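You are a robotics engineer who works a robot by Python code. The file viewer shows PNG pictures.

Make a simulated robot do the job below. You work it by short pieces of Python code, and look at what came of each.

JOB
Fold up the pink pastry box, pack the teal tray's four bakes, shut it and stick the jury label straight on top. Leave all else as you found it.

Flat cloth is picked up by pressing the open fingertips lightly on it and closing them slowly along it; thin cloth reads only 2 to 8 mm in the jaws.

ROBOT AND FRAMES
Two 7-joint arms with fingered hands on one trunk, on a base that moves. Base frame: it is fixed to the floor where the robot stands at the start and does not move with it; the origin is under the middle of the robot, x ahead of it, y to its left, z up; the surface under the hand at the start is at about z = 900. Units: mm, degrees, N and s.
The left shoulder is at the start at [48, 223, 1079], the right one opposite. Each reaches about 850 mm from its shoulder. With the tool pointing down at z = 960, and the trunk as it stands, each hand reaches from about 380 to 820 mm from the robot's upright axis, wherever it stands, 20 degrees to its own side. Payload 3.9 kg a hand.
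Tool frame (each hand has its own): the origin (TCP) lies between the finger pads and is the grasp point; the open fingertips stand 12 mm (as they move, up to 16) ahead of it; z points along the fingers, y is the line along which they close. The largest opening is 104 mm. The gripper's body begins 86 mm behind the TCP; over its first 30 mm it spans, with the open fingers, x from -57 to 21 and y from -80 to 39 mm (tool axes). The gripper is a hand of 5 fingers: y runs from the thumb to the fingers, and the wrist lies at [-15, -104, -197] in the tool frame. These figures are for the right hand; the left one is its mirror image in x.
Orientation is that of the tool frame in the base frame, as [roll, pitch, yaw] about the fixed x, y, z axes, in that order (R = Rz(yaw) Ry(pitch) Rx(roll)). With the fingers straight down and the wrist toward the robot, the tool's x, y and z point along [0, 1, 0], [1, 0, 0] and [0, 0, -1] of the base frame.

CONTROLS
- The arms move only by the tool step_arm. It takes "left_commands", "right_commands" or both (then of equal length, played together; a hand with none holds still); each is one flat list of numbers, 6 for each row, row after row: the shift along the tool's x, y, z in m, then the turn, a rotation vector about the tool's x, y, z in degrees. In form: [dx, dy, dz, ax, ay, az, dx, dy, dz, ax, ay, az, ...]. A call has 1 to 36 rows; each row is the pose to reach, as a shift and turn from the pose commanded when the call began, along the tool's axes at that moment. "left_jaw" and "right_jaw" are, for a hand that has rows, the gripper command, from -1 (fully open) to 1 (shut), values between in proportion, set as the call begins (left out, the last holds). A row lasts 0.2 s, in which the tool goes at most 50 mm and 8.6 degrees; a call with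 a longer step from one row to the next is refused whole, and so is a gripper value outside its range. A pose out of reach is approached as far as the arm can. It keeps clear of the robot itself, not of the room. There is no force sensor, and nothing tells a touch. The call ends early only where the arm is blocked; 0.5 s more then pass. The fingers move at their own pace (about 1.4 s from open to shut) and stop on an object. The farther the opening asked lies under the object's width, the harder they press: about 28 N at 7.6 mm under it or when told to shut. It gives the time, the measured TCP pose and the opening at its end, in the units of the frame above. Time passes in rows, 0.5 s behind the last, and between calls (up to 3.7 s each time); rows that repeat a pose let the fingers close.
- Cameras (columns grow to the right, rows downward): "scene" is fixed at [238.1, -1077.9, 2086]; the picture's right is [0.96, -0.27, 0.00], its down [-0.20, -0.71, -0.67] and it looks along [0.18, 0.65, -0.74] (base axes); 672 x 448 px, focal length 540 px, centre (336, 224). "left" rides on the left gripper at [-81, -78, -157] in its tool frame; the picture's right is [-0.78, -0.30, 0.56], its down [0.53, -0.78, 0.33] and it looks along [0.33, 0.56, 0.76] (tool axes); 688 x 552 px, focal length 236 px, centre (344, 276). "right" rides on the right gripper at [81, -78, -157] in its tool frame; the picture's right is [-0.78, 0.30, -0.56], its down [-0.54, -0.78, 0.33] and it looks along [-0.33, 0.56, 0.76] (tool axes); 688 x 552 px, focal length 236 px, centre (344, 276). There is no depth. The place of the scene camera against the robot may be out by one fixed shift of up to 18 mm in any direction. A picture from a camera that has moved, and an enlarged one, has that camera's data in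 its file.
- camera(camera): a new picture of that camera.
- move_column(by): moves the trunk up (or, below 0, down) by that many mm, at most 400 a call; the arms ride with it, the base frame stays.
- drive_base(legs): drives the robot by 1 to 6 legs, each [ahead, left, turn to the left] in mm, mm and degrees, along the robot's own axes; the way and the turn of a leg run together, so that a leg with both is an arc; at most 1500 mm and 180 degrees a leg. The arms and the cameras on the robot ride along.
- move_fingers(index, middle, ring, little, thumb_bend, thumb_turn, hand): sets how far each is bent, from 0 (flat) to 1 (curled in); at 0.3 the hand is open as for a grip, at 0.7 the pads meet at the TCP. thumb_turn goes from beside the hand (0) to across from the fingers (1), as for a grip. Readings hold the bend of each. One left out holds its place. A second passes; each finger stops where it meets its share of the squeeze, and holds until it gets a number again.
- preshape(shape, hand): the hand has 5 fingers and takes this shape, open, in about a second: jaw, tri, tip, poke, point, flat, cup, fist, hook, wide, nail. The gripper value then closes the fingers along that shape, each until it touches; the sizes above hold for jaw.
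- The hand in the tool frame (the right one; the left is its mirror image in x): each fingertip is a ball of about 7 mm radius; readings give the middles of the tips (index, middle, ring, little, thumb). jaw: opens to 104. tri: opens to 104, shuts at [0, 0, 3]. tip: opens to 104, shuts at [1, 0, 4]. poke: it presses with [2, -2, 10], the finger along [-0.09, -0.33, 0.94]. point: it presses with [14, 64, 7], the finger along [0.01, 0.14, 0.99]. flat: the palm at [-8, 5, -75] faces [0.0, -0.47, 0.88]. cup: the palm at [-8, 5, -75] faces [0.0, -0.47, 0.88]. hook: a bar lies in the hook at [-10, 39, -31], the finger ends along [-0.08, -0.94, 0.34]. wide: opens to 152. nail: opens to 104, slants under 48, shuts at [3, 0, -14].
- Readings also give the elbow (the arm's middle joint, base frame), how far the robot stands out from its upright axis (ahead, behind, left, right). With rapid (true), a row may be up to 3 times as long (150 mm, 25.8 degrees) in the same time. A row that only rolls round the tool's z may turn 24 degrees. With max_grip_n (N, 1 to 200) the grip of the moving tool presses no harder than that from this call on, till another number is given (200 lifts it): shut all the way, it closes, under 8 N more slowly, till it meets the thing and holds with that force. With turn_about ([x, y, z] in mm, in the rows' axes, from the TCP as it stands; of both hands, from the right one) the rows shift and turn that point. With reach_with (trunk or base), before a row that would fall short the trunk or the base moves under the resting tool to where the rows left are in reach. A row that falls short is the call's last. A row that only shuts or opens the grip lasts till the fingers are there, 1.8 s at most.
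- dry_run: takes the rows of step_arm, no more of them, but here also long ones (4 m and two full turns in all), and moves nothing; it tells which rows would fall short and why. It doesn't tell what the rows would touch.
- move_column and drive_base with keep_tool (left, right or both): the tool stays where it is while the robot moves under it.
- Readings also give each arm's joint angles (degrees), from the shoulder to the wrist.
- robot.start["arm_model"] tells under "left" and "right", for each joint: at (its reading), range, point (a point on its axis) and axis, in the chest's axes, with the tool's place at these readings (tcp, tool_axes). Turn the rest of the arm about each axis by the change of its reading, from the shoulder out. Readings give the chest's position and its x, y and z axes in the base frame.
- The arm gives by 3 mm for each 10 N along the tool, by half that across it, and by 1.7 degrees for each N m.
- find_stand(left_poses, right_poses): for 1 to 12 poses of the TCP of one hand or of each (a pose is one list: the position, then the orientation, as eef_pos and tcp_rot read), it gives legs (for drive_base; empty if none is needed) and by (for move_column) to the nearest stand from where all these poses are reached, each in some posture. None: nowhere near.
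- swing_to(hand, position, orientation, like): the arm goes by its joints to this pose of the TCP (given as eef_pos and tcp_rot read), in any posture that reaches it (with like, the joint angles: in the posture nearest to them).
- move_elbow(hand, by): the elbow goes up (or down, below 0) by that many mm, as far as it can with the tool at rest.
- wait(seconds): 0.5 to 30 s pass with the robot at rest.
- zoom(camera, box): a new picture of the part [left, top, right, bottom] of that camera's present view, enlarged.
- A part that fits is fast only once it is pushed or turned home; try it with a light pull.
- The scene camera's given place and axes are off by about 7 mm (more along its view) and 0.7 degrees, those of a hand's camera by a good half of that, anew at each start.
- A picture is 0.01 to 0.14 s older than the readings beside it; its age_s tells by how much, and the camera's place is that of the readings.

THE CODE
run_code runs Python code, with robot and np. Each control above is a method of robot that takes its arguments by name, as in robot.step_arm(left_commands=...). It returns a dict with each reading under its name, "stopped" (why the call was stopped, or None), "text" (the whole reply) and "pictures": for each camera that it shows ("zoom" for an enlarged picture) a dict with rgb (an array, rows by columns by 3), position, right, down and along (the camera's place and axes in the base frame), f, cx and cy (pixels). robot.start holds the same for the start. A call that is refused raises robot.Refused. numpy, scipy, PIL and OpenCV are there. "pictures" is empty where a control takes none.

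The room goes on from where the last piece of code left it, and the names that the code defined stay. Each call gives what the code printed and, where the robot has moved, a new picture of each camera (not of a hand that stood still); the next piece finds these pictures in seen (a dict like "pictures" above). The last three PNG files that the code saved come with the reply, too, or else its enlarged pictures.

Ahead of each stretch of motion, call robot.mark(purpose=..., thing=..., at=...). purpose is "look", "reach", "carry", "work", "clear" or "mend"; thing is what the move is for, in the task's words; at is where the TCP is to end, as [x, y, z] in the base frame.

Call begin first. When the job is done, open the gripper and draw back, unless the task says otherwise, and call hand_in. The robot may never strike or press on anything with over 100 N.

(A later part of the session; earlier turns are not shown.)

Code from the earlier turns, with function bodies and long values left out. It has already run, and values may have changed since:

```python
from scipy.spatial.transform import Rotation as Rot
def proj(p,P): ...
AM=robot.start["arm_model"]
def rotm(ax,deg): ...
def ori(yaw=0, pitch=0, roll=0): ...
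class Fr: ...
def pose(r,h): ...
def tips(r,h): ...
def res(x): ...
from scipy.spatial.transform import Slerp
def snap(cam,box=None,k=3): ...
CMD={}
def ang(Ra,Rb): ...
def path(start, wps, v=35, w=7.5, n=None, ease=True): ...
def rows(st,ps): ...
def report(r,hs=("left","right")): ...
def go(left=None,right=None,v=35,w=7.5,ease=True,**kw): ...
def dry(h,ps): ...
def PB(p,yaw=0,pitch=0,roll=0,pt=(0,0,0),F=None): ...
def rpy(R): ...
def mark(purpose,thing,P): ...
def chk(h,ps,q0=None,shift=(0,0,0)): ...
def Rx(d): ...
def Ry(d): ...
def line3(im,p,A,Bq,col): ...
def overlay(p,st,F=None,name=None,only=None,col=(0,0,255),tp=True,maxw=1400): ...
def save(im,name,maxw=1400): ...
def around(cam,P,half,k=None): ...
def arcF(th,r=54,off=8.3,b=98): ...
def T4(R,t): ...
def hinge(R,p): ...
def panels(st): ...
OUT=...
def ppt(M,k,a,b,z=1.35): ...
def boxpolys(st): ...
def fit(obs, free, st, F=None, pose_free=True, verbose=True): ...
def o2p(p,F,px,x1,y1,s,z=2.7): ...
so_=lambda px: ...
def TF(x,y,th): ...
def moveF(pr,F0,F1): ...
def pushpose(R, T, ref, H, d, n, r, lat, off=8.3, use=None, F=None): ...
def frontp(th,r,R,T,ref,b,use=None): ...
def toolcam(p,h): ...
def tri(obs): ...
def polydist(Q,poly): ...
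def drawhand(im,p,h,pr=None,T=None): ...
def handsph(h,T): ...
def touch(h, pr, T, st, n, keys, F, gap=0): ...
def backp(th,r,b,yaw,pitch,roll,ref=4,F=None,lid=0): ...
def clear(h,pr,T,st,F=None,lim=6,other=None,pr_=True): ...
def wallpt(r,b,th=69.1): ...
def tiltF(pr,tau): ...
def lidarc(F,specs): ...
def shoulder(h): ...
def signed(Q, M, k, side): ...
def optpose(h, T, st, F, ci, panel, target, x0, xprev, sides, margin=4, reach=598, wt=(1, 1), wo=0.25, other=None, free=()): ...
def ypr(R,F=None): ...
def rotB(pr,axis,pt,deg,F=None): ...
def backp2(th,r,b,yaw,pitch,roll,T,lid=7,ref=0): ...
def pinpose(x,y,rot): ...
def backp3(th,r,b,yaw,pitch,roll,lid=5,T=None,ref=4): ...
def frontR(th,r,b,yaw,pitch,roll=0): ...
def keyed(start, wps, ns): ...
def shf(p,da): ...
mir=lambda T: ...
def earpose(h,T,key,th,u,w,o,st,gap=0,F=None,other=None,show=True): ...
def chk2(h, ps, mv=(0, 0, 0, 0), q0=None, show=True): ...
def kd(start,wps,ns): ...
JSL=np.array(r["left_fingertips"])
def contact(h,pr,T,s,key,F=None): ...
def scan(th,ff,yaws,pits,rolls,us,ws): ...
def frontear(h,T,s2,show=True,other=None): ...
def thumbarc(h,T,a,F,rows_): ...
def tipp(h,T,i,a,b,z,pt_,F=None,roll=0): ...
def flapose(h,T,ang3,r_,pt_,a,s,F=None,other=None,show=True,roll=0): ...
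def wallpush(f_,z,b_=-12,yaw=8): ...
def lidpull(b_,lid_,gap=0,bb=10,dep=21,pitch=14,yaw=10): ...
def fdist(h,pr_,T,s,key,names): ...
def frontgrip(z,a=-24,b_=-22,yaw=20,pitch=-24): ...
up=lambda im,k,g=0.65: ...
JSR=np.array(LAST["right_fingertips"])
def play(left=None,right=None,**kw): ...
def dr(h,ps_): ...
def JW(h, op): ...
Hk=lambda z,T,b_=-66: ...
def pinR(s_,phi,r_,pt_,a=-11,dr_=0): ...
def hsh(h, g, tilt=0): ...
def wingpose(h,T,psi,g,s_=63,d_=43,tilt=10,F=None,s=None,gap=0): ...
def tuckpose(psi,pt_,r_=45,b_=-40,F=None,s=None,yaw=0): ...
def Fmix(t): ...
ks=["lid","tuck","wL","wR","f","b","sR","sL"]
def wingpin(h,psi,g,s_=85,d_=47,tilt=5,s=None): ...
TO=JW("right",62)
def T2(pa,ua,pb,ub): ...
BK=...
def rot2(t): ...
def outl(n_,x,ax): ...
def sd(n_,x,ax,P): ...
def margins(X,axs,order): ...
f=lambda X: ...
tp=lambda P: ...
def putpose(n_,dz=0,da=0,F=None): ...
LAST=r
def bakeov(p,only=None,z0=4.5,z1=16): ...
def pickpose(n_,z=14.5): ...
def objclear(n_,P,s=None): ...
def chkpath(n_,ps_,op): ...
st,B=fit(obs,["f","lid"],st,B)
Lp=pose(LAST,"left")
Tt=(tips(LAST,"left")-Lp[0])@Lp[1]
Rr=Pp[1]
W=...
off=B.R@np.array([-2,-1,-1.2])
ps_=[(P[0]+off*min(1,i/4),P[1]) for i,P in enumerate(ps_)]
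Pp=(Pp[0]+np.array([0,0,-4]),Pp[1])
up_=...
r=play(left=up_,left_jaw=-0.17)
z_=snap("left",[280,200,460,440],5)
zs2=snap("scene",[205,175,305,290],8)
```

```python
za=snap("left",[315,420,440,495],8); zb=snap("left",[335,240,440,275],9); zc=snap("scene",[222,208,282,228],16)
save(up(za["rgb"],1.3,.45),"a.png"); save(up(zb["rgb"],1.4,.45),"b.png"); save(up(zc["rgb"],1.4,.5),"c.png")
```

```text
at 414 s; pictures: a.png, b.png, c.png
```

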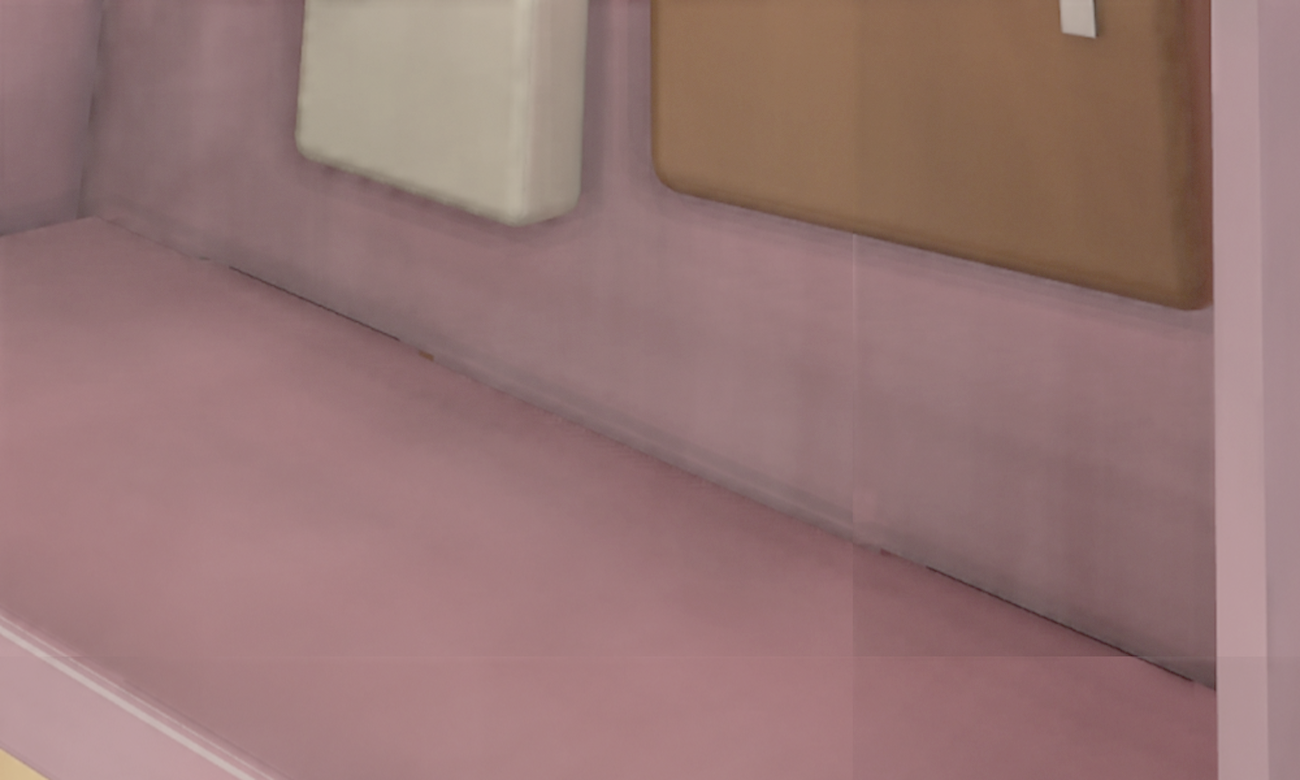

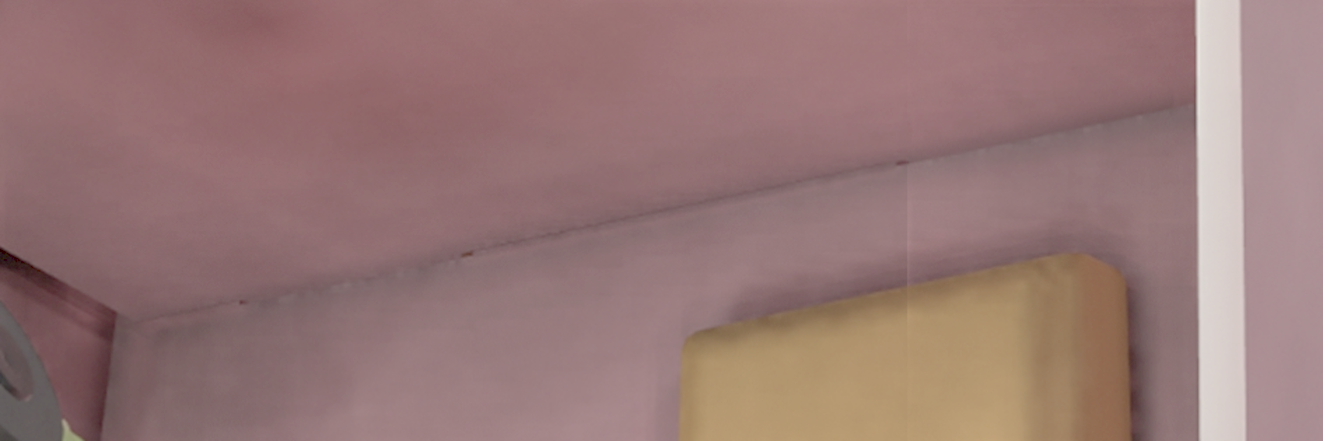

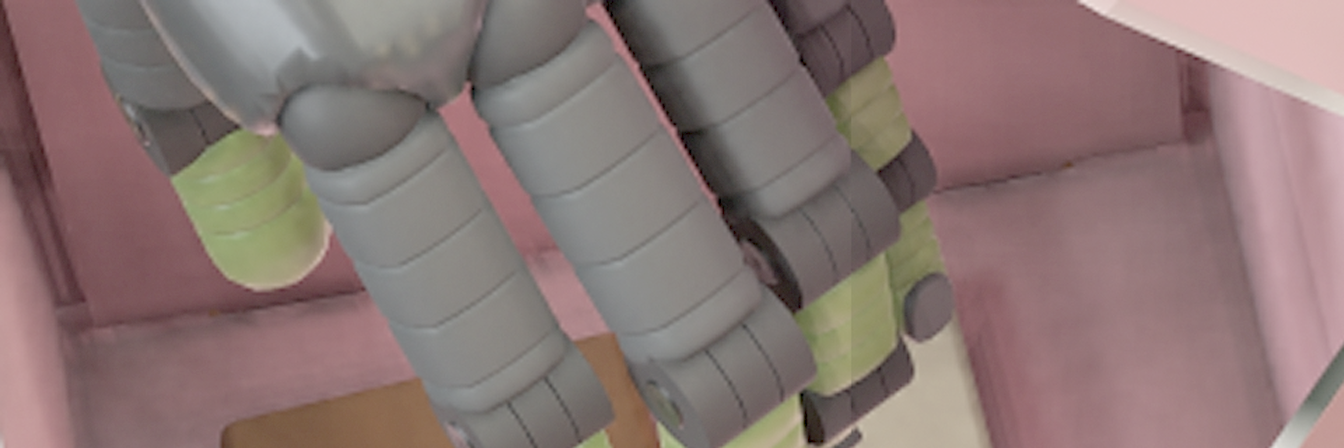

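```python
Lp=pose(LAST,"left"); Tt=(tips(LAST,"left")-Lp[0])@Lp[1]; off=B.R@np.array([-1.5,-1,-1.5])
def thp(z,b_=117.2): P=PB([-32,b_,z],-52,8,pt=Tt[4]); return (P[0]+off,P[1])
ps_=kd(CMD["left"],[thp(97),thp(86)],[3,1])
for P in ps_+[thp(83)]: clear("left",P,Tt,st,lim=15)
mark("reach","top of the left wall",thp(84)[0])
r=play(left=ps_); t_=B.l(tips(r,"left"))[4]; print(t_.round(1))
P=thp(74.5,117.2-(t_[1]-117.2))
mark("work","top of the left wall",P[0])
r=play(left=kd(CMD["left"],[P],[2])); print(B.l(tips(r,"left"))[4].round(1))
zc=snap("scene",[222,208,282,228],16); save(up(zc["rgb"],1.4,.5),"c.png")
pl=snap("left"); u=proj(pl,B.w([0,115,3]))[0]; print(u); za=snap("left",[int(u[0])-70,int(u[1])-50,int(u[0])+70,int(u[1])+50],7); save(up(za["rgb"],1.3,.45),"a.png")
```

```text
thumb3/iL- 14; thumb3/pL- 14
   thumb3/iL+ 11; thumb3/pL- 11; thumb3/sL+ 12; thumb3/efL+ 13
   thumb3/iL- -0; thumb3/pL- -0; thumb3/sL+ 2; thumb3/efL+ 2
   thumb3/iL- -3; thumb3/pL- -3; thumb3/sL+ -0; thumb3/efL+ -0
t 415.8 stopped None
left B: [-8.5 90.  94.1] err [1.4 2.8 1.4] rot err [-0.3 -0.1 -0.2] w 60.4 bend [0.47, 0.47, 0.47, 0.46, 0.47, 0.99] q [ 77  45 -72 111  76 -55   9]
right B: [  66.2 -261.2  193.7] err [ 2.2 -1.5 -0.6] rot err [0.1 0.1 0.1] w 62.5 bend [0.46, 0.46, 0.46, 0.45, 0.46, 1.0] q [ 18  48   1 127  34 -61 101]
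[-32.  119.   85.7]
t 416.6 stopped None
left B: [-8.7 86.4 92.1] err [ 1.2  1.  10.9] rot err [ 0.2  0.1 -0.2] w 60.5 bend [0.47, 0.47, 0.47, 0.46, 0.48, 1.0] q [ 77  44 -72 111  75 -56  10]
right B: [  64.  -260.9  194.4] err [ 0.  -1.2  0.1] rot err [0. 0. 0.] w 62.5 bend [0.46, 0.46, 0.46, 0.45, 0.46, 1.0] q [ 18  48   1 127  34 -61 101]
[-31.4 118.   84.7]
[380.7 377.9]
at 417 s; pictures: scene, left, c.png, a.png
```

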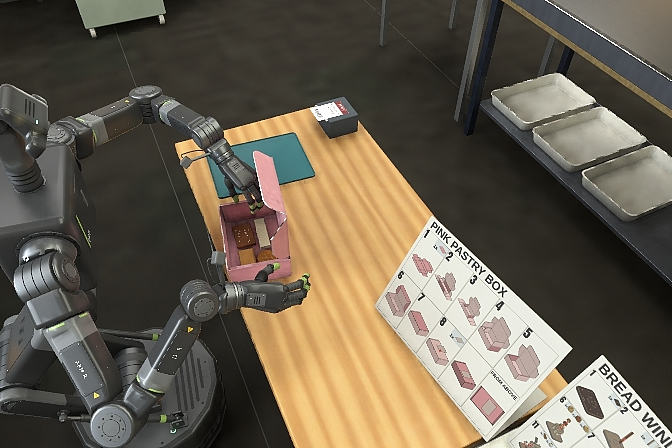

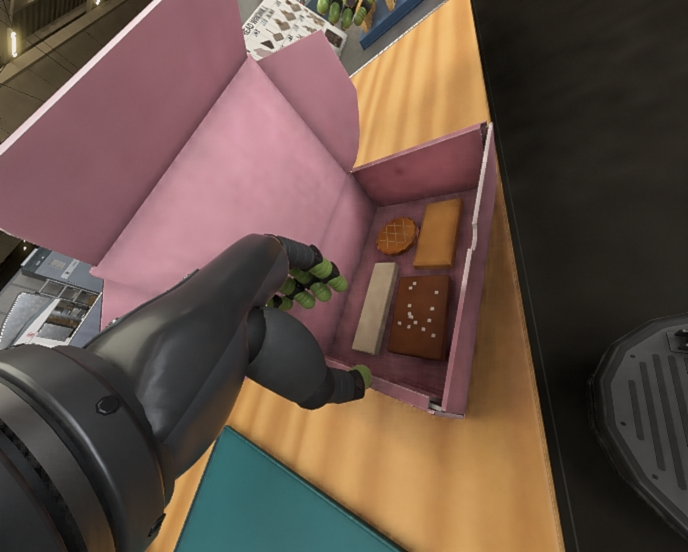

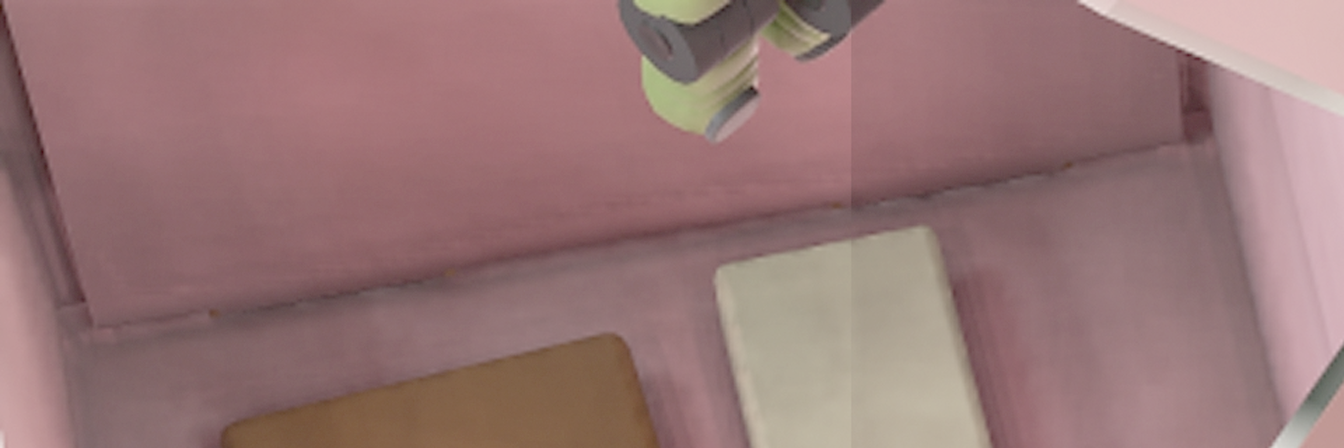

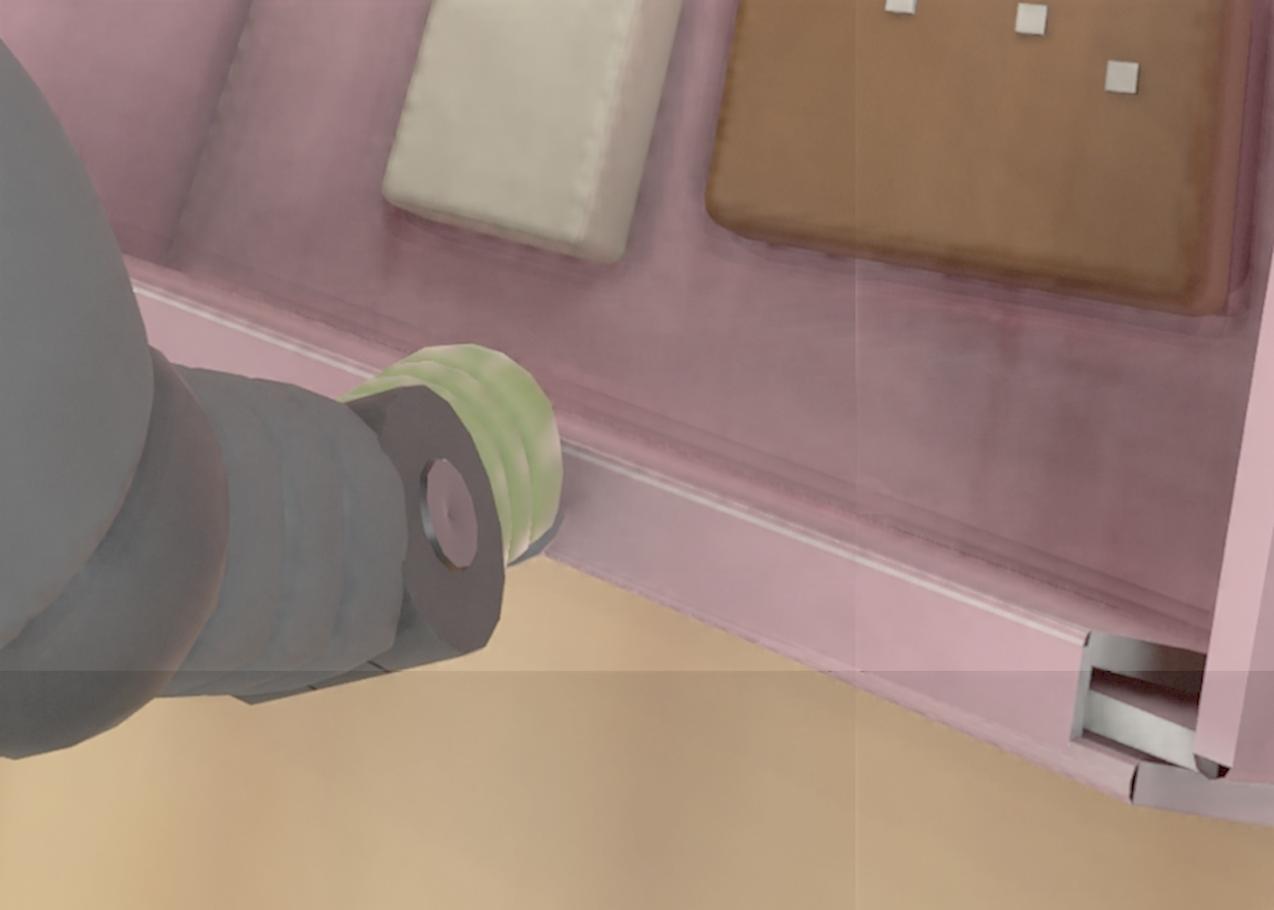

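```python
print(st); print(B.o,B.th); report(LAST)
print({k:np.round(v,1).tolist() for k,v in OUT.items() if k in ("f","b","lid","tuck","wL","sL","iL","efL")})
pS=snap("scene"); pL=snap("left"); pR=snap("right")
overlay(pS,st,name="s.png",only=ks); overlay(pL,st,name="l.png",only=ks); overlay(pR,st,name="r.png",only=ks)
```

```text
{'f': np.float64(85.75993850446942), 'b': 86, 'ebL': 90, 'wL': np.float64(28.03968994518414), 'efL': 90, 'lid': np.float64(4.455829707072779), 'sL': 90.5, 'pL': 90, 'iL': 90, 'efR': 90, 'ebR': 90, 'sR': 90, 'pR': 88, 'iR': 92, 'roll': 0, 'wR': np.float64(47.40566950366142), 'tuck': np.float64(44.8854560242808)}
[283.6 -72.5 900. ] -1.6516016783403396
t 416.6 stopped None
left B: [-8.7 86.4 92.1] err [ 1.2  1.  10.9] rot err [ 0.2  0.1 -0.2] w 60.5 bend [0.47, 0.47, 0.47, 0.46, 0.48, 1.0] q [ 77  44 -72 111  75 -56  10]
right B: [  64.  -260.9  194.4] err [ 0.  -1.2  0.1] rot err [0. 0. 0.] w 62.5 bend [0.46, 0.46, 0.46, 0.45, 0.46, 1.0] q [ 18  48   1 127  34 -61 101]
{'f': [[-79.0, 120.6], [-151.7, 120.6], [-151.7, 9.5], [-142.0, 0.0], [-151.7, -9.5], [-151.7, -120.6], [-79.0, -120.6]], 'b': [[79.0, 120.6], [151.7, 120.6], [151.7, -120.6], [79.0, -120.6]], 'lid': [[151.7, 112.5], [306.7, 112.5], [306.7, -112.5], [151.7, -112.5]], 'tuck': [[305.7, 107.5], [355.0, 107.5], [367.0, 101.0], [373.0, 88.0], [373.0, -88.0], [367.0, -101.0], [355.0, -107.5], [305.7, -107.5]], 'efL': [[-82.0, 120.6], [-82.0, 190.5], [-86.0, 194.6], [-134.0, 194.6], [-147.0, 170.0], [-150.0, 120.6]], 'wL': [[153.7, 112.0], [157.7, 126.0], [168.7, 142.0], [190.0, 160.0], [219.7, 176.0], [277.4, 176.0], [300.0, 112.0]], 'sL': [[80.0, 123.5], [80.0, 197.0], [-80.0, 197.0], [-80.0, 123.5]], 'iL': [[76.0, 203.5], [73.0, 273.7], [57.0, 273.7], [55.0, 276.7], [29.0, 276.7], [27.0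, 273.7], [-27.0, 273.7], [-29.0, 276.7], [-55.0, 276.7], [-57.0, 273.7], [-73.0, 273.7], [-76.0, 203.5]]}
at 417 s; pictures: s.png, l.png, r.png
```

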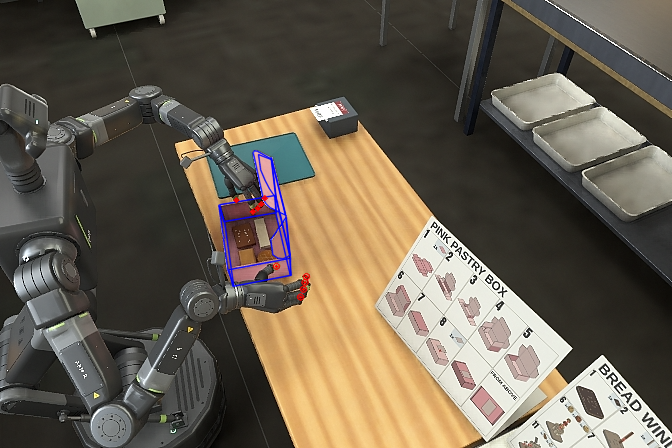

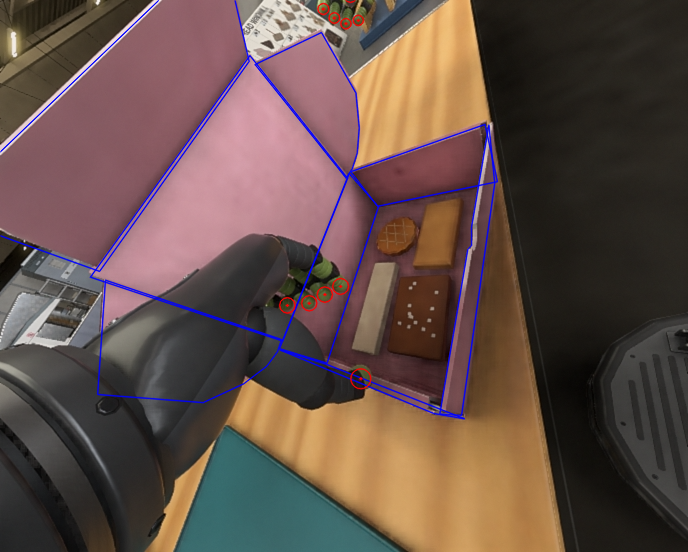

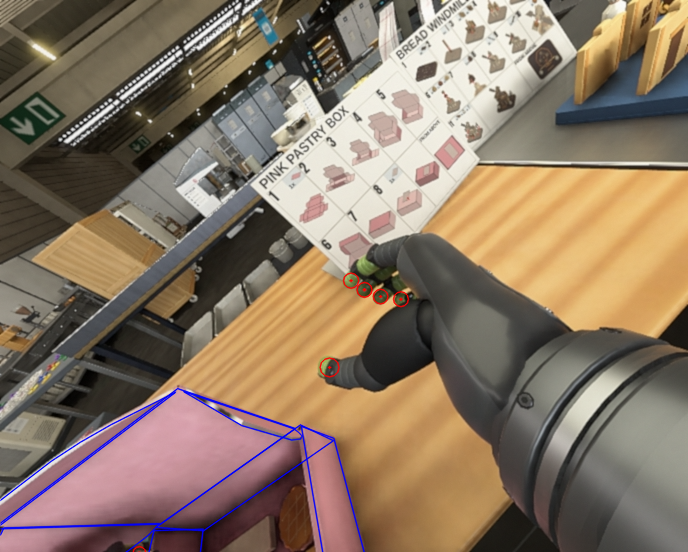

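```python
def wgrip(h,psi,lid,s_=110,d_=42,tilt=35,lead=0,back=0,F=None,s=None,zt=4.):
    F=F or B; n_="L" if h=="left" else "R"; sg=1 if h=="left" else -1
    s=dict(s or st,lid=lid); s["w"+n_]=psi; M=panels(s)["w"+n_]
    es=M[:3,0]; ed=sg*M[:3,1]; n=-M[:3,2]
    t=np.radians(tilt); z=-ed*np.cos(t)-es*np.sin(t); y=n; x=np.cross(y,z); R=np.c_[x,y,z]
    # lead>0: hand turned further than the wing
    l=np.radians(lead); z2=z*np.cos(l)+y*np.sin(l); y2=y*np.cos(l)-z*np.sin(l); R=np.c_[x,y2,z2]
    p=(M@np.array([151.7+s_,sg*(112+d_),0,1.]))[:3]
    R=F.R@R; return (F.w(p)-R@np.array([0,0,zt+back]),R),s
print(np.round(B.R.T@wgrip("right",60,4,tilt=0,lead=10)[0][1],2)); print(np.round(hsh("right",70),2))
seq=[(None,4.5,0),(60,4.5,-5),(80,4.5,-13),(93,6,-20),(93,20,-20),(92,34,-20),(91,46,-20)]
for tilt in (25,40):
  print("tilt",tilt)
  PL=[];PR=[]
  for psi,lid,lead in seq:
    pl,s1=wgrip("left",psi or st["wL"],lid,tilt=tilt,lead=lead); pr,s1=wgrip("right",psi or st["wR"],lid,tilt=tilt,lead=lead,s=s1)
    PL.append(pl);PR.append(pr); print(psi,lid,B.l(pl[0]).round(),B.l(pr[0]).round(),end="")
    clear("left",pl,JSL,s1,other=(pr,JSR),lim=8)
  for mv in [(0,0,0,0),(-50,0,0,0),(-50,0,0,80),(-100,0,0,0),(-100,0,0,-60)]:
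    print(mv,chk2("left",PL,mv,show=False),chk2("right",PR,mv,show=False))
```

```text
[[ 0.   0.3  0.9]
 [-0.  -0.9  0.3]
 [ 1.  -0.  -0. ]]
[[ 0.   0.3  0.9]
 [ 0.  -0.9  0.3]
 [ 1.   0.   0. ]]
tilt 25
None 4.5 [ 62. 152. 185.] [  50. -143.  185.]   thumb3/wL+ -10
60 4.5 [ 44. 135. 185.] [  44. -135.  185.]   thumb3/wL- -10
80 4.5 [ 38. 121. 185.] [  38. -121.  185.]   thumb3/wL- -9
93 6 [ 35. 111. 184.] [  35. -111.  184.]   thumb3/wL+ -10; wrist/other wrist 28
93 20 [ 10. 111. 169.] [  10. -111.  169.]   thumb3/wL+ -10; wrist/other wrist 28
92 34 [-11. 112. 148.] [ -11. -112.  148.]   thumb3/wL+ -10
91 46 [-24. 113. 126.] [ -24. -113.  126.]   thumb3/wL+ -10; little3/pL- 1; little3/sL- 1; little3/iL+ 2; palm/f- 6; little3/efL- 6
(0, 0, 0, 0) [26, 16, 18, 14, 16, 19, 1] [11, 10, 13, 14, 13, 16, 1]
(-50, 0, 0, 0) [37, 26, 21, 16, 20, 20, 0] [21, 20, 20, 16, 20, 21, 1]
(-50, 0, 0, 80) [40, 29, 23, 19, 20, 12, -99] [25, 24, 23, 19, 20, 11, -99]
(-100, 0, 0, 0) [49, 32, 22, 18, 19, 18, -99] [32, 31, 21, 18, 20, 20, 0]
(-100, 0, 0, -60) [49, 31, 21, 17, 19, 19, 15] [32, 26, 20, 16, 19, 21, 15]
tilt 40
None 4.5 [ 62. 152. 186.] [  50. -142.  186.]   thumb3/wL- -10
60 4.5 [ 44. 135. 186.] [  44. -135.  186.]   thumb3/wL- -10
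80 4.5 [ 39. 121. 186.] [  39. -121.  186.]   thumb3/wL- -9
93 6 [ 35. 111. 185.] [  35. -111.  185.]   thumb3/wL+ -10
93 20 [ 10. 111. 170.] [  10. -111.  170.]   thumb3/wL+ -10
92 34 [-11. 112. 149.] [ -11. -112.  149.]   thumb3/wL+ -10
91 46 [-25. 113. 127.] [ -25. -113.  127.]   thumb3/wL+ -10; little3/pL- 3; little3/sL+ 3; little3/iL+ 4; little3/efL- 5
(0, 0, 0, 0) [27, 11, 5, 5, 14, 13, 17] [15, 5, 5, 5, 12, 10, 14]
(-50, 0, 0, 0) [39, 17, 9, 8, 16, 20, 20] [21, 10, 9, 8, 15, 18, 22]
(-50, 0, 0, 80) [40, 26, 19, 15, 19, 20, 15] [26, 24, 18, 14, 19, 21, 12]
(-100, 0, 0, 0) [52, 24, 14, 13, 18, 20, 19] [27, 17, 13, 12, 17, 20, 20]
(-100, 0, 0, -60) [53, 24, 9, 6, 16, 20, 20] [25, 17, 3, 6, 14, 19, 21]
at 417 s; pictures: none, as the robot has not moved
```

```python
GW=dict(s_=114,d_=40,tilt=32)
pl0,_=wgrip("left",st["wL"],st["lid"],lead=3,back=50,**GW); pr0,_=wgrip("right",st["wR"],st["lid"],lead=-5,back=50,**GW)
print(B.l(pl0[0]),B.l(pr0[0]), ang(CMD["left"][1],pl0[1]), ang(CMD["right"][1],pr0[1]))
sl=Slerp([0,1],Rot.from_matrix([CMD["left"][1],pl0[1]]))
w1=(CMD["left"][0]+[0,0,30],CMD["left"][1]); w2=(B.w([-22,128,158]),sl(0.3).as_matrix()); w3=(B.w([5,182,205]),sl(0.8).as_matrix())
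Lp=kd(CMD["left"],[w1,w2,w3,pl0],[2,3,4,3]); n=len(Lp)
Rp=kd(CMD["right"],[pr0],[n]); print(n,len(Rp))
TL=JW("left",60); TR=JW("right",60)
for a,b in zip(Lp,Rp):
    print(B.l(a[0]).round(),end=""); clear("left",a,TL,st,lim=15,other=(b,TR))
for b in Rp[::3]+Rp[-1:]: clear("right",b,TR,st,lim=15)
print(chk2("left",Lp,show=False),chk2("right",Rp,show=False)); print(dr("left",Lp)); print(dr("right",Rp))
print(set(handsph("left",TL)[0]))
```

```text
[ 40.1 186.3 216.1] [  23.1 -173.4  215.9] 93.79478898150079 9.684688791937644
15 15
[-10.  85.  97.]   thumb3/iL- 4; thumb3/pL- 4; thumb3/sL+ 6; thumb3/efL+ 7
[-10.  85. 111.]   
[-12.  90. 124.]   
[-16. 102. 137.]   
[-20. 116. 148.]   
[-22. 128. 158.]   little1/wL+ 14
[-21. 139. 167.]   ring1/wL+ 12
[-18. 150. 176.]   ring2/wL+ 12
[-14. 161. 185.]   middle2/wL+ 13
[ -8. 171. 193.]   
[ -2. 178. 199.]   index3/wL+ 14
[  5. 182. 205.]   
[ 14. 184. 210.]   
[ 26. 185. 213.]   
[ 40. 186. 216.]   
   
   
   
   
   
   
[34, 34, 32, 29, 27, 25, 23, 22, 21, 20, 20, 19, 19, 20, 21] [17, 16, 15, 14, 13, 13, 12, 11, 11, 10, 9, 9, 8, 8, 8]
every row is in reach
every row is in reach
{np.str_('index3'), np.str_('middle2'), np.str_('little2'), np.str_('palm'), np.str_('index1'), np.str_('ring1'), np.str_('little1'), np.str_('thumb2'), np.str_('middle1'), np.str_('ring3'), np.str_('ring2'), np.str_('little3'), np.str_('thumb3'), np.str_('thumb1'), np.str_('cam'), np.str_('index2'), np.str_('middle3'), np.str_('wrist')}
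at 417 s; pictures: scene
```

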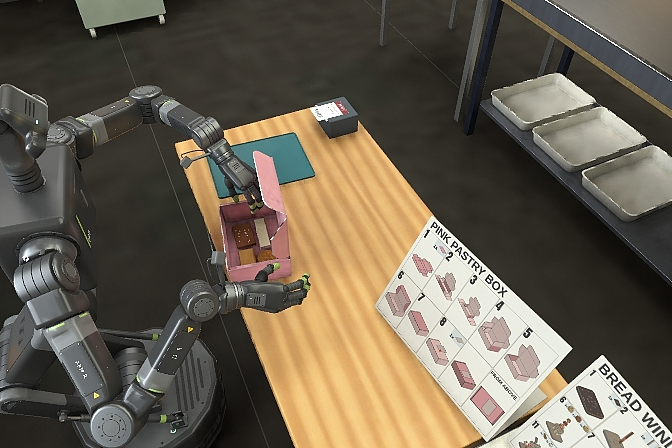

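```python
w2=(B.w([-28,130,158]),sl(0.3).as_matrix()); w3=(B.w([0,187,205]),sl(0.8).as_matrix())
Lp=kd(CMD["left"],[w1,w2,w3,pl0],[2,3,4,3]); Rp=kd(CMD["right"],[pr0],[len(Lp)])
mark("reach","the lid's wings",pl0[0])
r=play(left=Lp,right=Rp,max_grip_n=200)
pS=snap("scene"); pL=snap("left"); pR=snap("right")
overlay(pS,st,name="s.png",only=ks); overlay(pL,st,name="l.png",only=ks); overlay(pR,st,name="r.png",only=ks)
```

```text
t 420.7 stopped None
left B: [ 42.6 187.1 219.5] err [2.4 0.7 3.4] rot err [-0.1 -0.2  0.2] w 60.0 bend [0.47, 0.47, 0.47, 0.46, 0.48, 1.0] q [ 65  61 -54 124  43 -55 113]
right B: [  26.  -174.   214.6] err [ 2.9 -0.6 -1.3] rot err [ 0.2 -0.1  0.1] w 62.5 bend [0.46, 0.46, 0.46, 0.45, 0.46, 1.0] q [ 38  41 -18 137  26 -92 110]
at 421 s; pictures: scene, right, left, s.png, l.png, r.png
```

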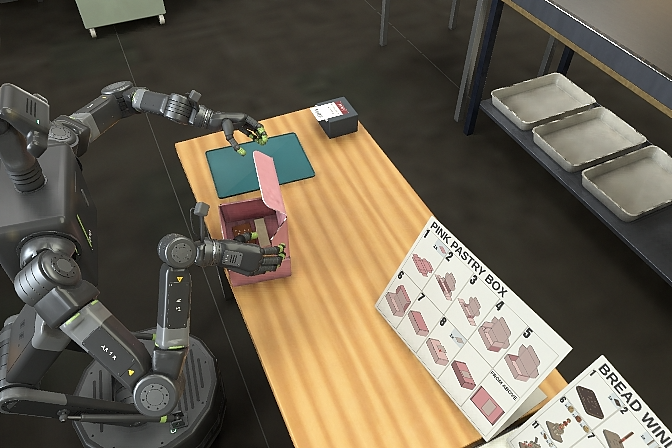

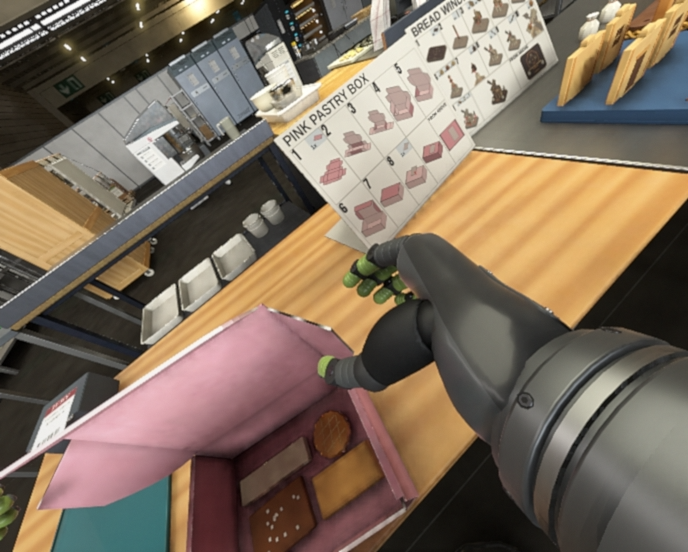

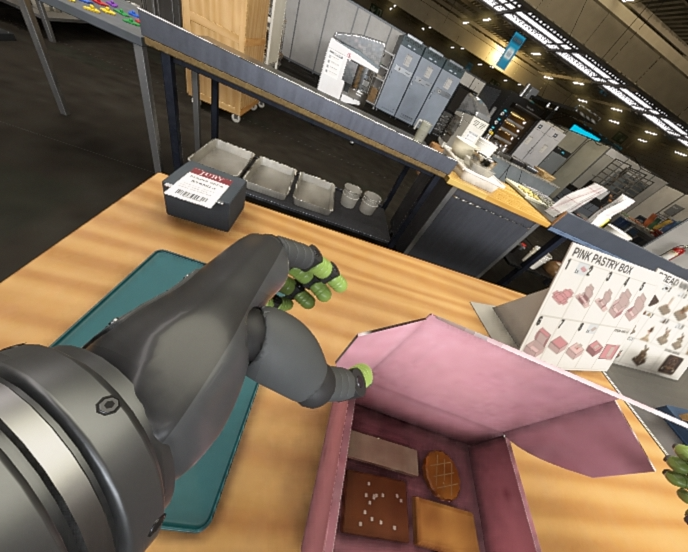

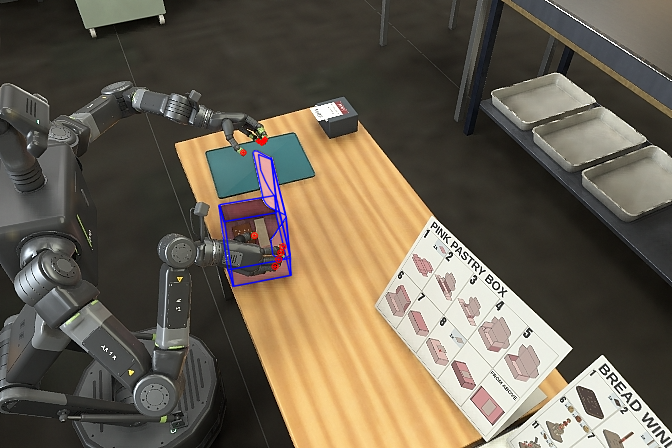

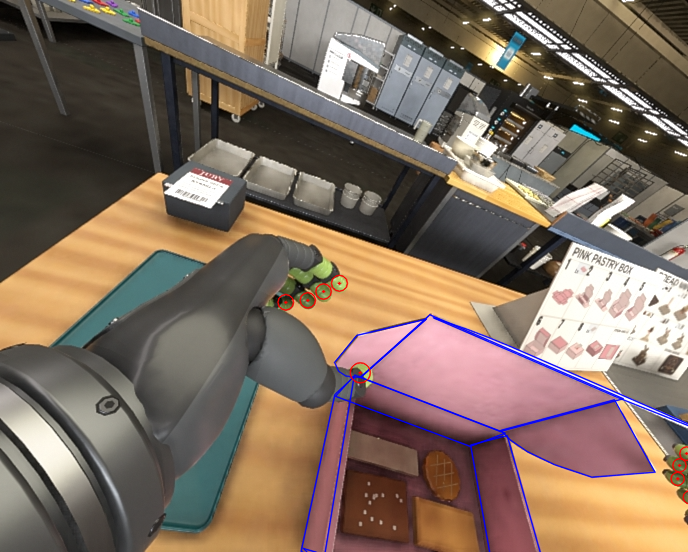

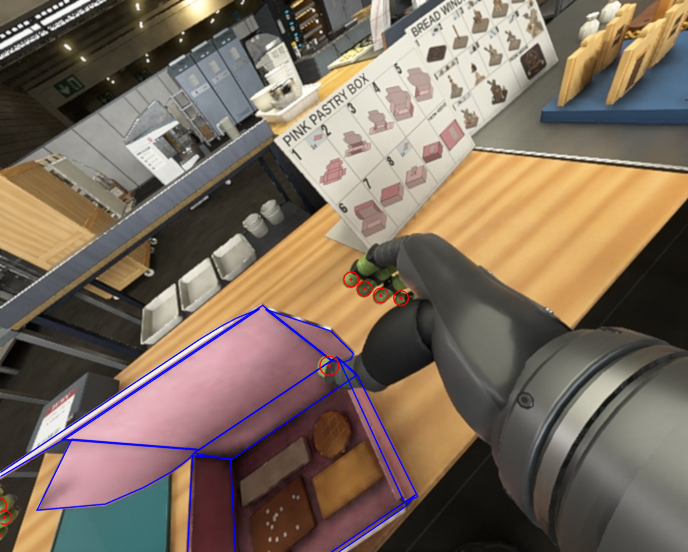

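```python
LB3=snap("left",[155,155,255,235],k=8); save(LB3["rgb"],"lb3.png")
LB3r=snap("right",[10,365,110,465],k=6); save(LB3r["rgb"],"lb3r.png")
print(AM["right"]["range"])
def arc(seq,shift=None):
    PL=[];PR=[];S=[]
    for psiL,psiR,lid,lead,da,dth in seq:
        o=B.w([da,0,0]); F=Fr(o[0],o[1],B.th+dth)
        pl,s1=wgrip("left",psiL,lid,lead=lead,F=F,**GW); pr,s1=wgrip("right",psiR,lid,lead=lead,s=s1,F=F,**GW)
        PL.append(pl);PR.append(pr);S.append((s1,F))
    return PL,PR,S
seq=[(st["wL"],st["wR"],4.5,0,0,0),(50,58,4.5,-3,0,0),(75,76,4.5,-11,0,0),(93,93,7,-18,0,0),(93,93,20,-18,3,0.5),(92,92,34,-18,14,2),(91,91,46,-18,28,4)]
PL,PR,S=arc(seq)
for a,b,(s1,F) in zip(PL,PR,S):
    print(B.l(a[0]).round(),B.l(b[0]).round(),end=""); clear("left",a,JSL,s1,F=F,other=(b,JSR),lim=10); clear("right",b,JSR,s1,F=F,lim=10)
Lp=kd(CMD["left"],PL,[3,3,3,3,3,3,3]); Rp=kd(CMD["right"],PR,[3,3,3,3,3,3,3]); print(len(Lp),len(Rp))
print(dr("left",Lp)); print(dr("right",Rp))
print(chk2("left",PL),chk2("right",PR))
```

```text
[[-66.0, 170.0], [-23.0, 147.0], [-147.0, 147.0], [2.0, 144.0], [-164.0, 164.0], [-115.0, 115.0], [-172.0, 172.0]]
[ 63. 150. 190.] [  51. -141.  190.]   thumb3/wL- -10
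   thumb3/wR+ 1
[ 50. 140. 190.] [  46. -135.  190.]   thumb3/wL- -10
   thumb3/wR+ 1
[ 41. 124. 190.] [  41. -123.  190.]   thumb3/wL- -9
   thumb3/wR+ 1
[ 35. 111. 187.] [  35. -111.  187.]   thumb3/wL+ -9; wrist/other wrist 14
   thumb3/wR+ 0
[ 13. 111. 173.] [  15. -111.  173.]   thumb3/wL+ -9; wrist/other wrist 14
   thumb3/wR+ 0
[ -1. 111. 153.] [   7. -112.  153.]   thumb3/wL+ -9; wrist/other wrist 22
   thumb3/wR+ 0
[ -5. 110. 131.] [  10. -114.  131.]   thumb3/wL+ -9; little3/pL- 5; little3/sL- 5; little3/iL+ 7; little3/efL- 8; palm/f- 9
   thumb3/wR+ 0; little3/pR- 4; little3/sR- 4; little3/iR+ 8; palm/f- 9; palm/efR- 10
21 21
every row is in reach
every row is in reach
 ok 26 [ 51  46 -39 118  40 -61 101] elbow [-293.  455.  140.] wrist [-113.  256.  280.]
 ok 18 [ 43  26 -30 126  12 -90 107] elbow [-267.  363.   69.] wrist [-149.  184.  282.]
 ok 13 [  34   -6  -23  125  -26 -102   94] elbow [-275.  188.   19.] wrist [-159.  110.  288.]
 ok 10 [  32  -13  -28  122  -42 -102  103] elbow [-288.  147.   18.] wrist [-162.   62.  281.]
 ok 16 [ 20  -7 -34 127 -49 -87 115] elbow [-349.  172.  -19.] wrist [-200.   61.  220.]
 ok 19 [  8  -3 -37 125 -63 -68 133] elbow [-417.  193.  -40.] wrist [-219.   59.  146.]
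 ok 15 [  4   2 -38 117 -81 -59 157] elbow [-440.  216.  -44.] wrist [-215.   54.   79.]
 ok 12 [ 36  25 -21 132   6 -95 102] elbow [-247. -347.   45.] wrist [-149. -183.  280.]
 ok 12 [  31    2  -15  132  -16 -100   86] elbow [-261. -224.    8.] wrist [-157. -151.  282.]
 ok 12 [  31   -9  -18  130  -34 -103   89] elbow [-268. -162.   11.] wrist [-159. -106.  288.]
 ok 10 [  30  -13  -24  126  -49 -103   99] elbow [-281. -133.   11.] wrist [-162.  -63.  281.]
 ok 13 [ 17  -7 -30 131 -53 -88 113] elbow [-341. -172.  -25.] wrist [-199.  -64.  220.]
 ok 14 [  4  -1 -31 130 -61 -66 131] elbow [-408. -209.  -43.] wrist [-214.  -75.  146.]
 ok 18 [ -3   0 -26 122 -77 -46 154] elbow [-448. -221.  -45.] wrist [-206.  -87.   79.]
[26, 18, 13, 10, 16, 19, 15] [12, 12, 12, 10, 13, 14, 18]
at 421 s; pictures: scene, lb3.png, lb3r.png
```

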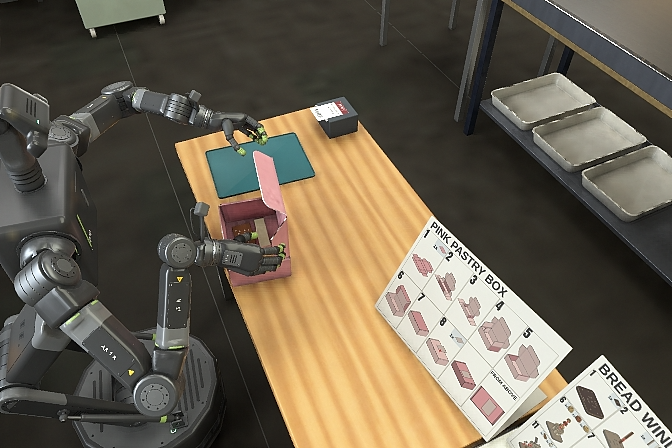

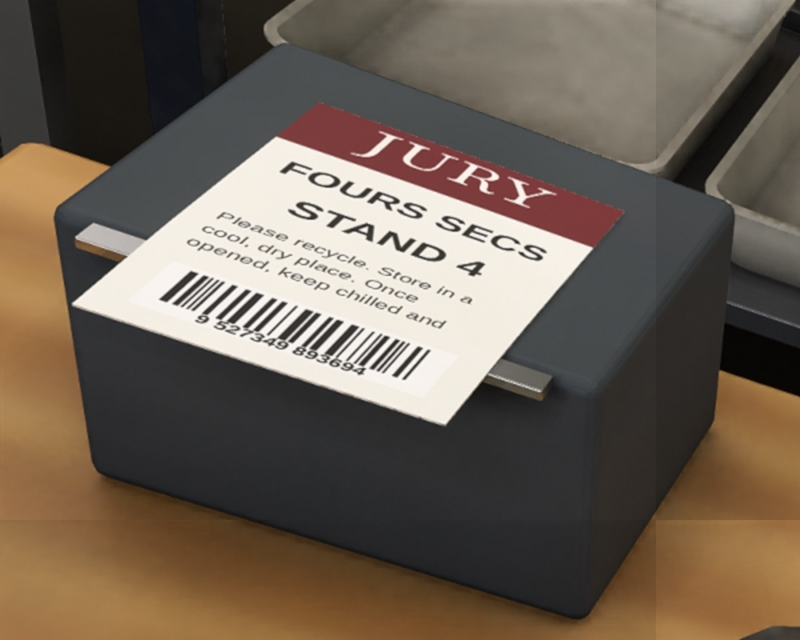

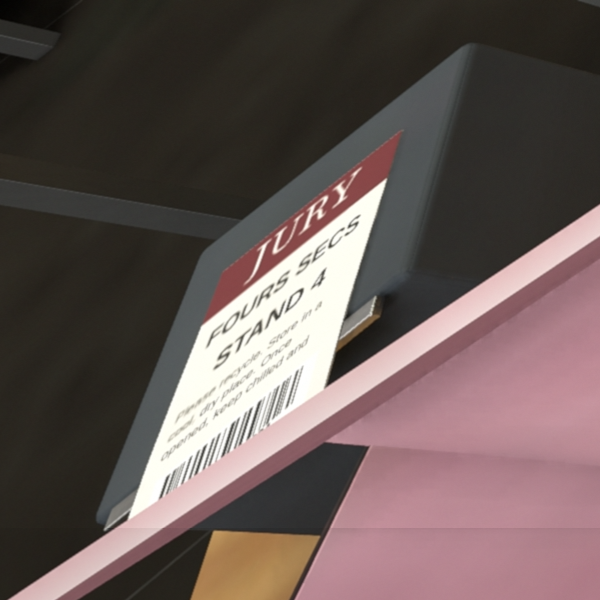

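```python
print(JSR,JSL)
pl1,_=wgrip("left",st["wL"],st["lid"],lead=0,**GW); pr1,_=wgrip("right",st["wR"],st["lid"],lead=-3,**GW)
eL=B.R@np.array([2.,0.7,2.5]); eR=B.R@np.array([2.,-0.6,-1.0])
pl1=(pl1[0]-eL,pl1[1]); pr1=(pr1[0]-eR,pr1[1])
Lp=kd(CMD["left"],[pl1],[4]); Rp=kd(CMD["right"],[pr1],[4])
mark("reach","the lid's wings",pl1[0])
r=play(left=Lp[:3],right=Rp[:3],left_jaw=0.3,right_jaw=0.3)
if not r["stopped"]:
    r=play(left=[pl1]*5,right=[pr1]*5,left_jaw=1,right_jaw=1,max_grip_n=9)
pS=snap("scene"); pL=snap("left"); pR=snap("right")
overlay(pL,st,name="l.png",only=ks); overlay(pR,st,name="r.png",only=ks)
```

```text
[[  5.8  10.1   4.3]
 [-10.6  10.4   4.7]
 [-26.4  11.2   0.1]
 [-43.5  12.9 -11.5]
 [ -0.2 -11.3   2.6]] [[ -7.1   3.2   4. ]
 [ 10.8   1.5   3. ]
 [ 26.8   3.7   0.5]
 [ 40.9   5.7 -13.7]
 [  1.3   0.   -0.4]]
t 421.7 stopped None
left B: [ 57.1 158.9 195.1] err [1.5 0.1 0.6] rot err [-0.2 -0.3  0.3] w 37.7 bend [0.57, 0.55, 0.56, 0.54, 0.56, 1.0] q [ 64  55 -55 120  40 -54 113]
right B: [  44.9 -150.7  197. ] err [ 2.1 -1.6 -0. ] rot err [-0.1  0.2  0. ] w 36.0 bend [0.56, 0.56, 0.56, 0.56, 0.56, 1.0] q [ 40  36 -24 133  18 -92 111]
t 423.3 stopped None
left B: [ 62.8 151.7 187.7] err [2.  2.1 0.4] rot err [-0.4 -0.2  0.2] w 2.3 bend [0.68, 0.7, 0.7, 0.7, 0.66, 1.0] q [ 63  54 -56 119  40 -53 112]
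right B: [  51.5 -142.2  191.3] err [ 2.1 -1.3  0.6] rot err [ 0.1 -0.2 -0. ] w 0.0 bend [0.7, 0.71, 0.71, 0.71, 0.69, 1.0] q [ 40  35 -26 132  15 -92 111]
at 424 s; pictures: scene, right, left, l.png, r.png
```

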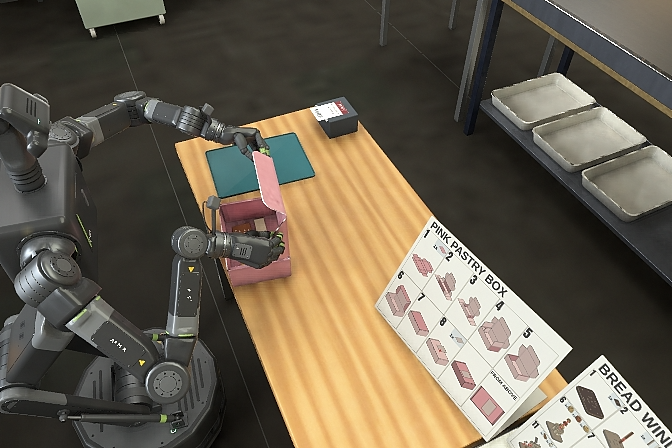

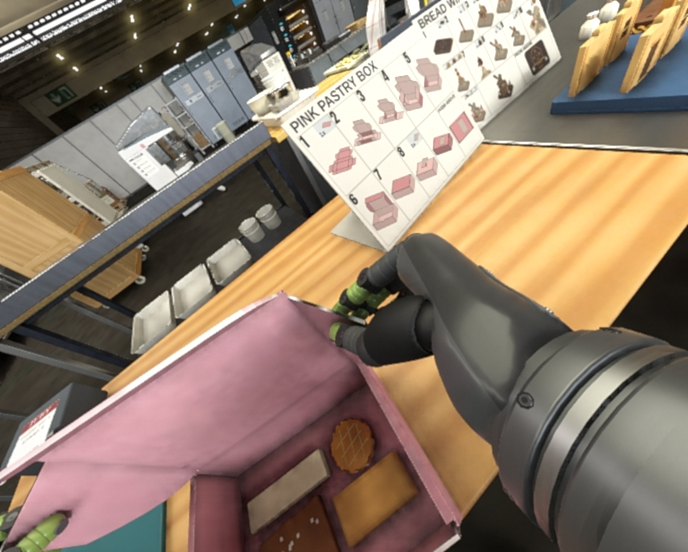

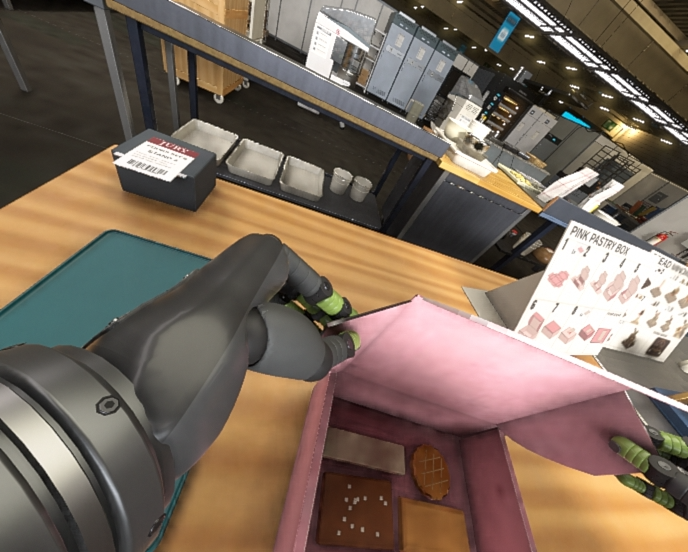

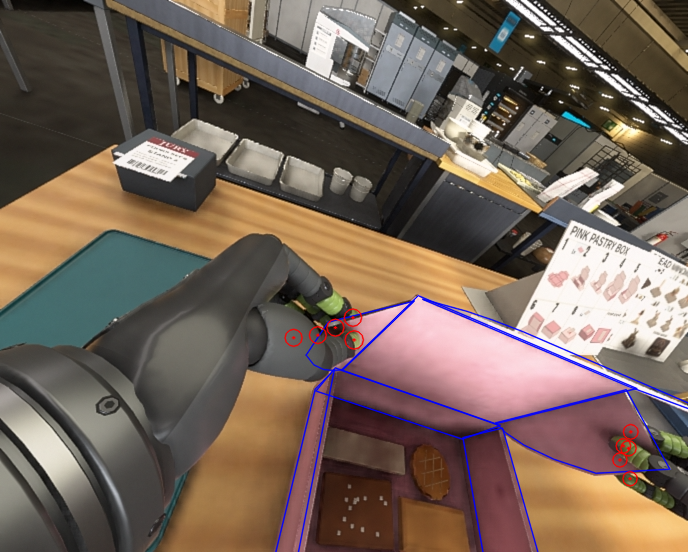

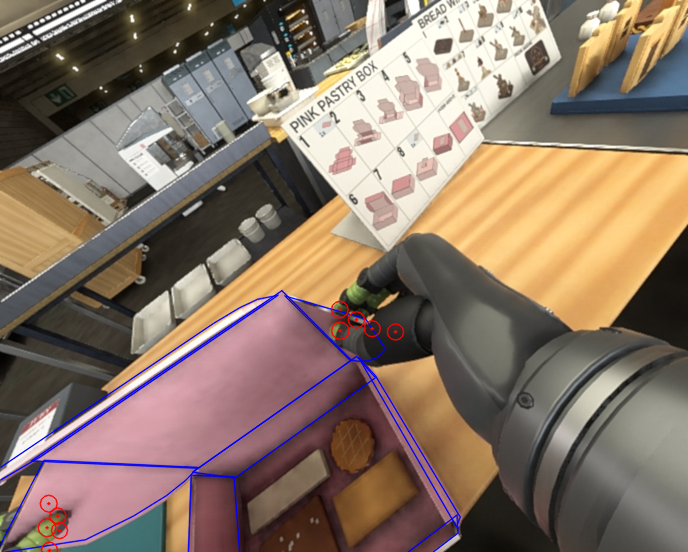

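```python
print(np.round(LAST["left_fingertips"],1),np.round(LAST["right_fingertips"],1))
seq=[(50,58,4.5,-4,0,0),(75,76,5.5,-13,0,0),(94,94,10,-22,0,0)]
PL,PR,S=arc(seq)
PL=[(p[0]-eL,p[1]) for p in PL]; PR=[(p[0]-eR,p[1]) for p in PR]
Lp=kd(CMD["left"],PL,[4,4,4]); Rp=kd(CMD["right"],PR,[4,4,4]); print(len(Lp),len(Rp))
t=robot.dry_run(left_commands=rows(CMD["left"],Lp),right_commands=rows(CMD["right"],Rp))["text"]; print(t[:300])
clear("left",PL[-1],JSL,S[-1][0],other=(PR[-1],JSR),lim=40)
if len(Lp)==len(Rp) and "short" not in t:
    mark("work","the lid's wings",PL[-1][0])
    r=play(left=Lp,right=Rp); st=S[-1][0]
    pS=snap("scene"); pL=snap("left"); pR=snap("right")
    overlay(pL,st,name="l.png",only=ks); overlay(pR,st,name="r.png",only=ks)
```

```text
[[ -5.8   5.    5.5]
 [ 11.6   4.7   4.3]
 [ 27.1   4.8  -0.3]
 [ 42.9   8.2 -11.8]
 [ -1.7 -12.6   3.1]] [[  6.4   5.7   4.4]
 [-11.4   5.2   3.4]
 [-27.4   4.3   0.5]
 [-43.2   7.1 -11.3]
 [  0.  -10.6   3.9]]
12 12
every row is in reach
left fingertips at the last pose, as now bent (base frame): [[322.0, 39.0, 1087.0], [315.0, 40.0, 1072.0], [305.0, 41.0, 1059.0], [288.0, 46.0, 1049.0], [314.0, 25.0, 1085.0]]
right fingertips at the last pose, as now bent (base frame): [[316.0, -187.0, 1089.0], [308.0, -186.0,
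   thumb3/wL+ -9; index3/lid+ 29; wrist/other wrist 35
t 426.4 stopped None
left B: [ 26.  112.4 183.3] err [-1.   2.6  1.1] rot err [ 0.4 -0.2  0.6] w 0.0 bend [0.7, 0.71, 0.71, 0.72, 0.67, 1.0] q [  77   28  -78  126   14 -116  172]
right B: [  27.6 -113.7  186.2] err [ 0.6 -3.8  0.5] rot err [-0.1  0.2 -0.6] w 0.0 bend [0.7, 0.7, 0.71, 0.72, 0.68, 1.0] q [  39    9  -38  130  -29 -116  123]
at 426 s; pictures: scene, right, left, l.png, r.png
```

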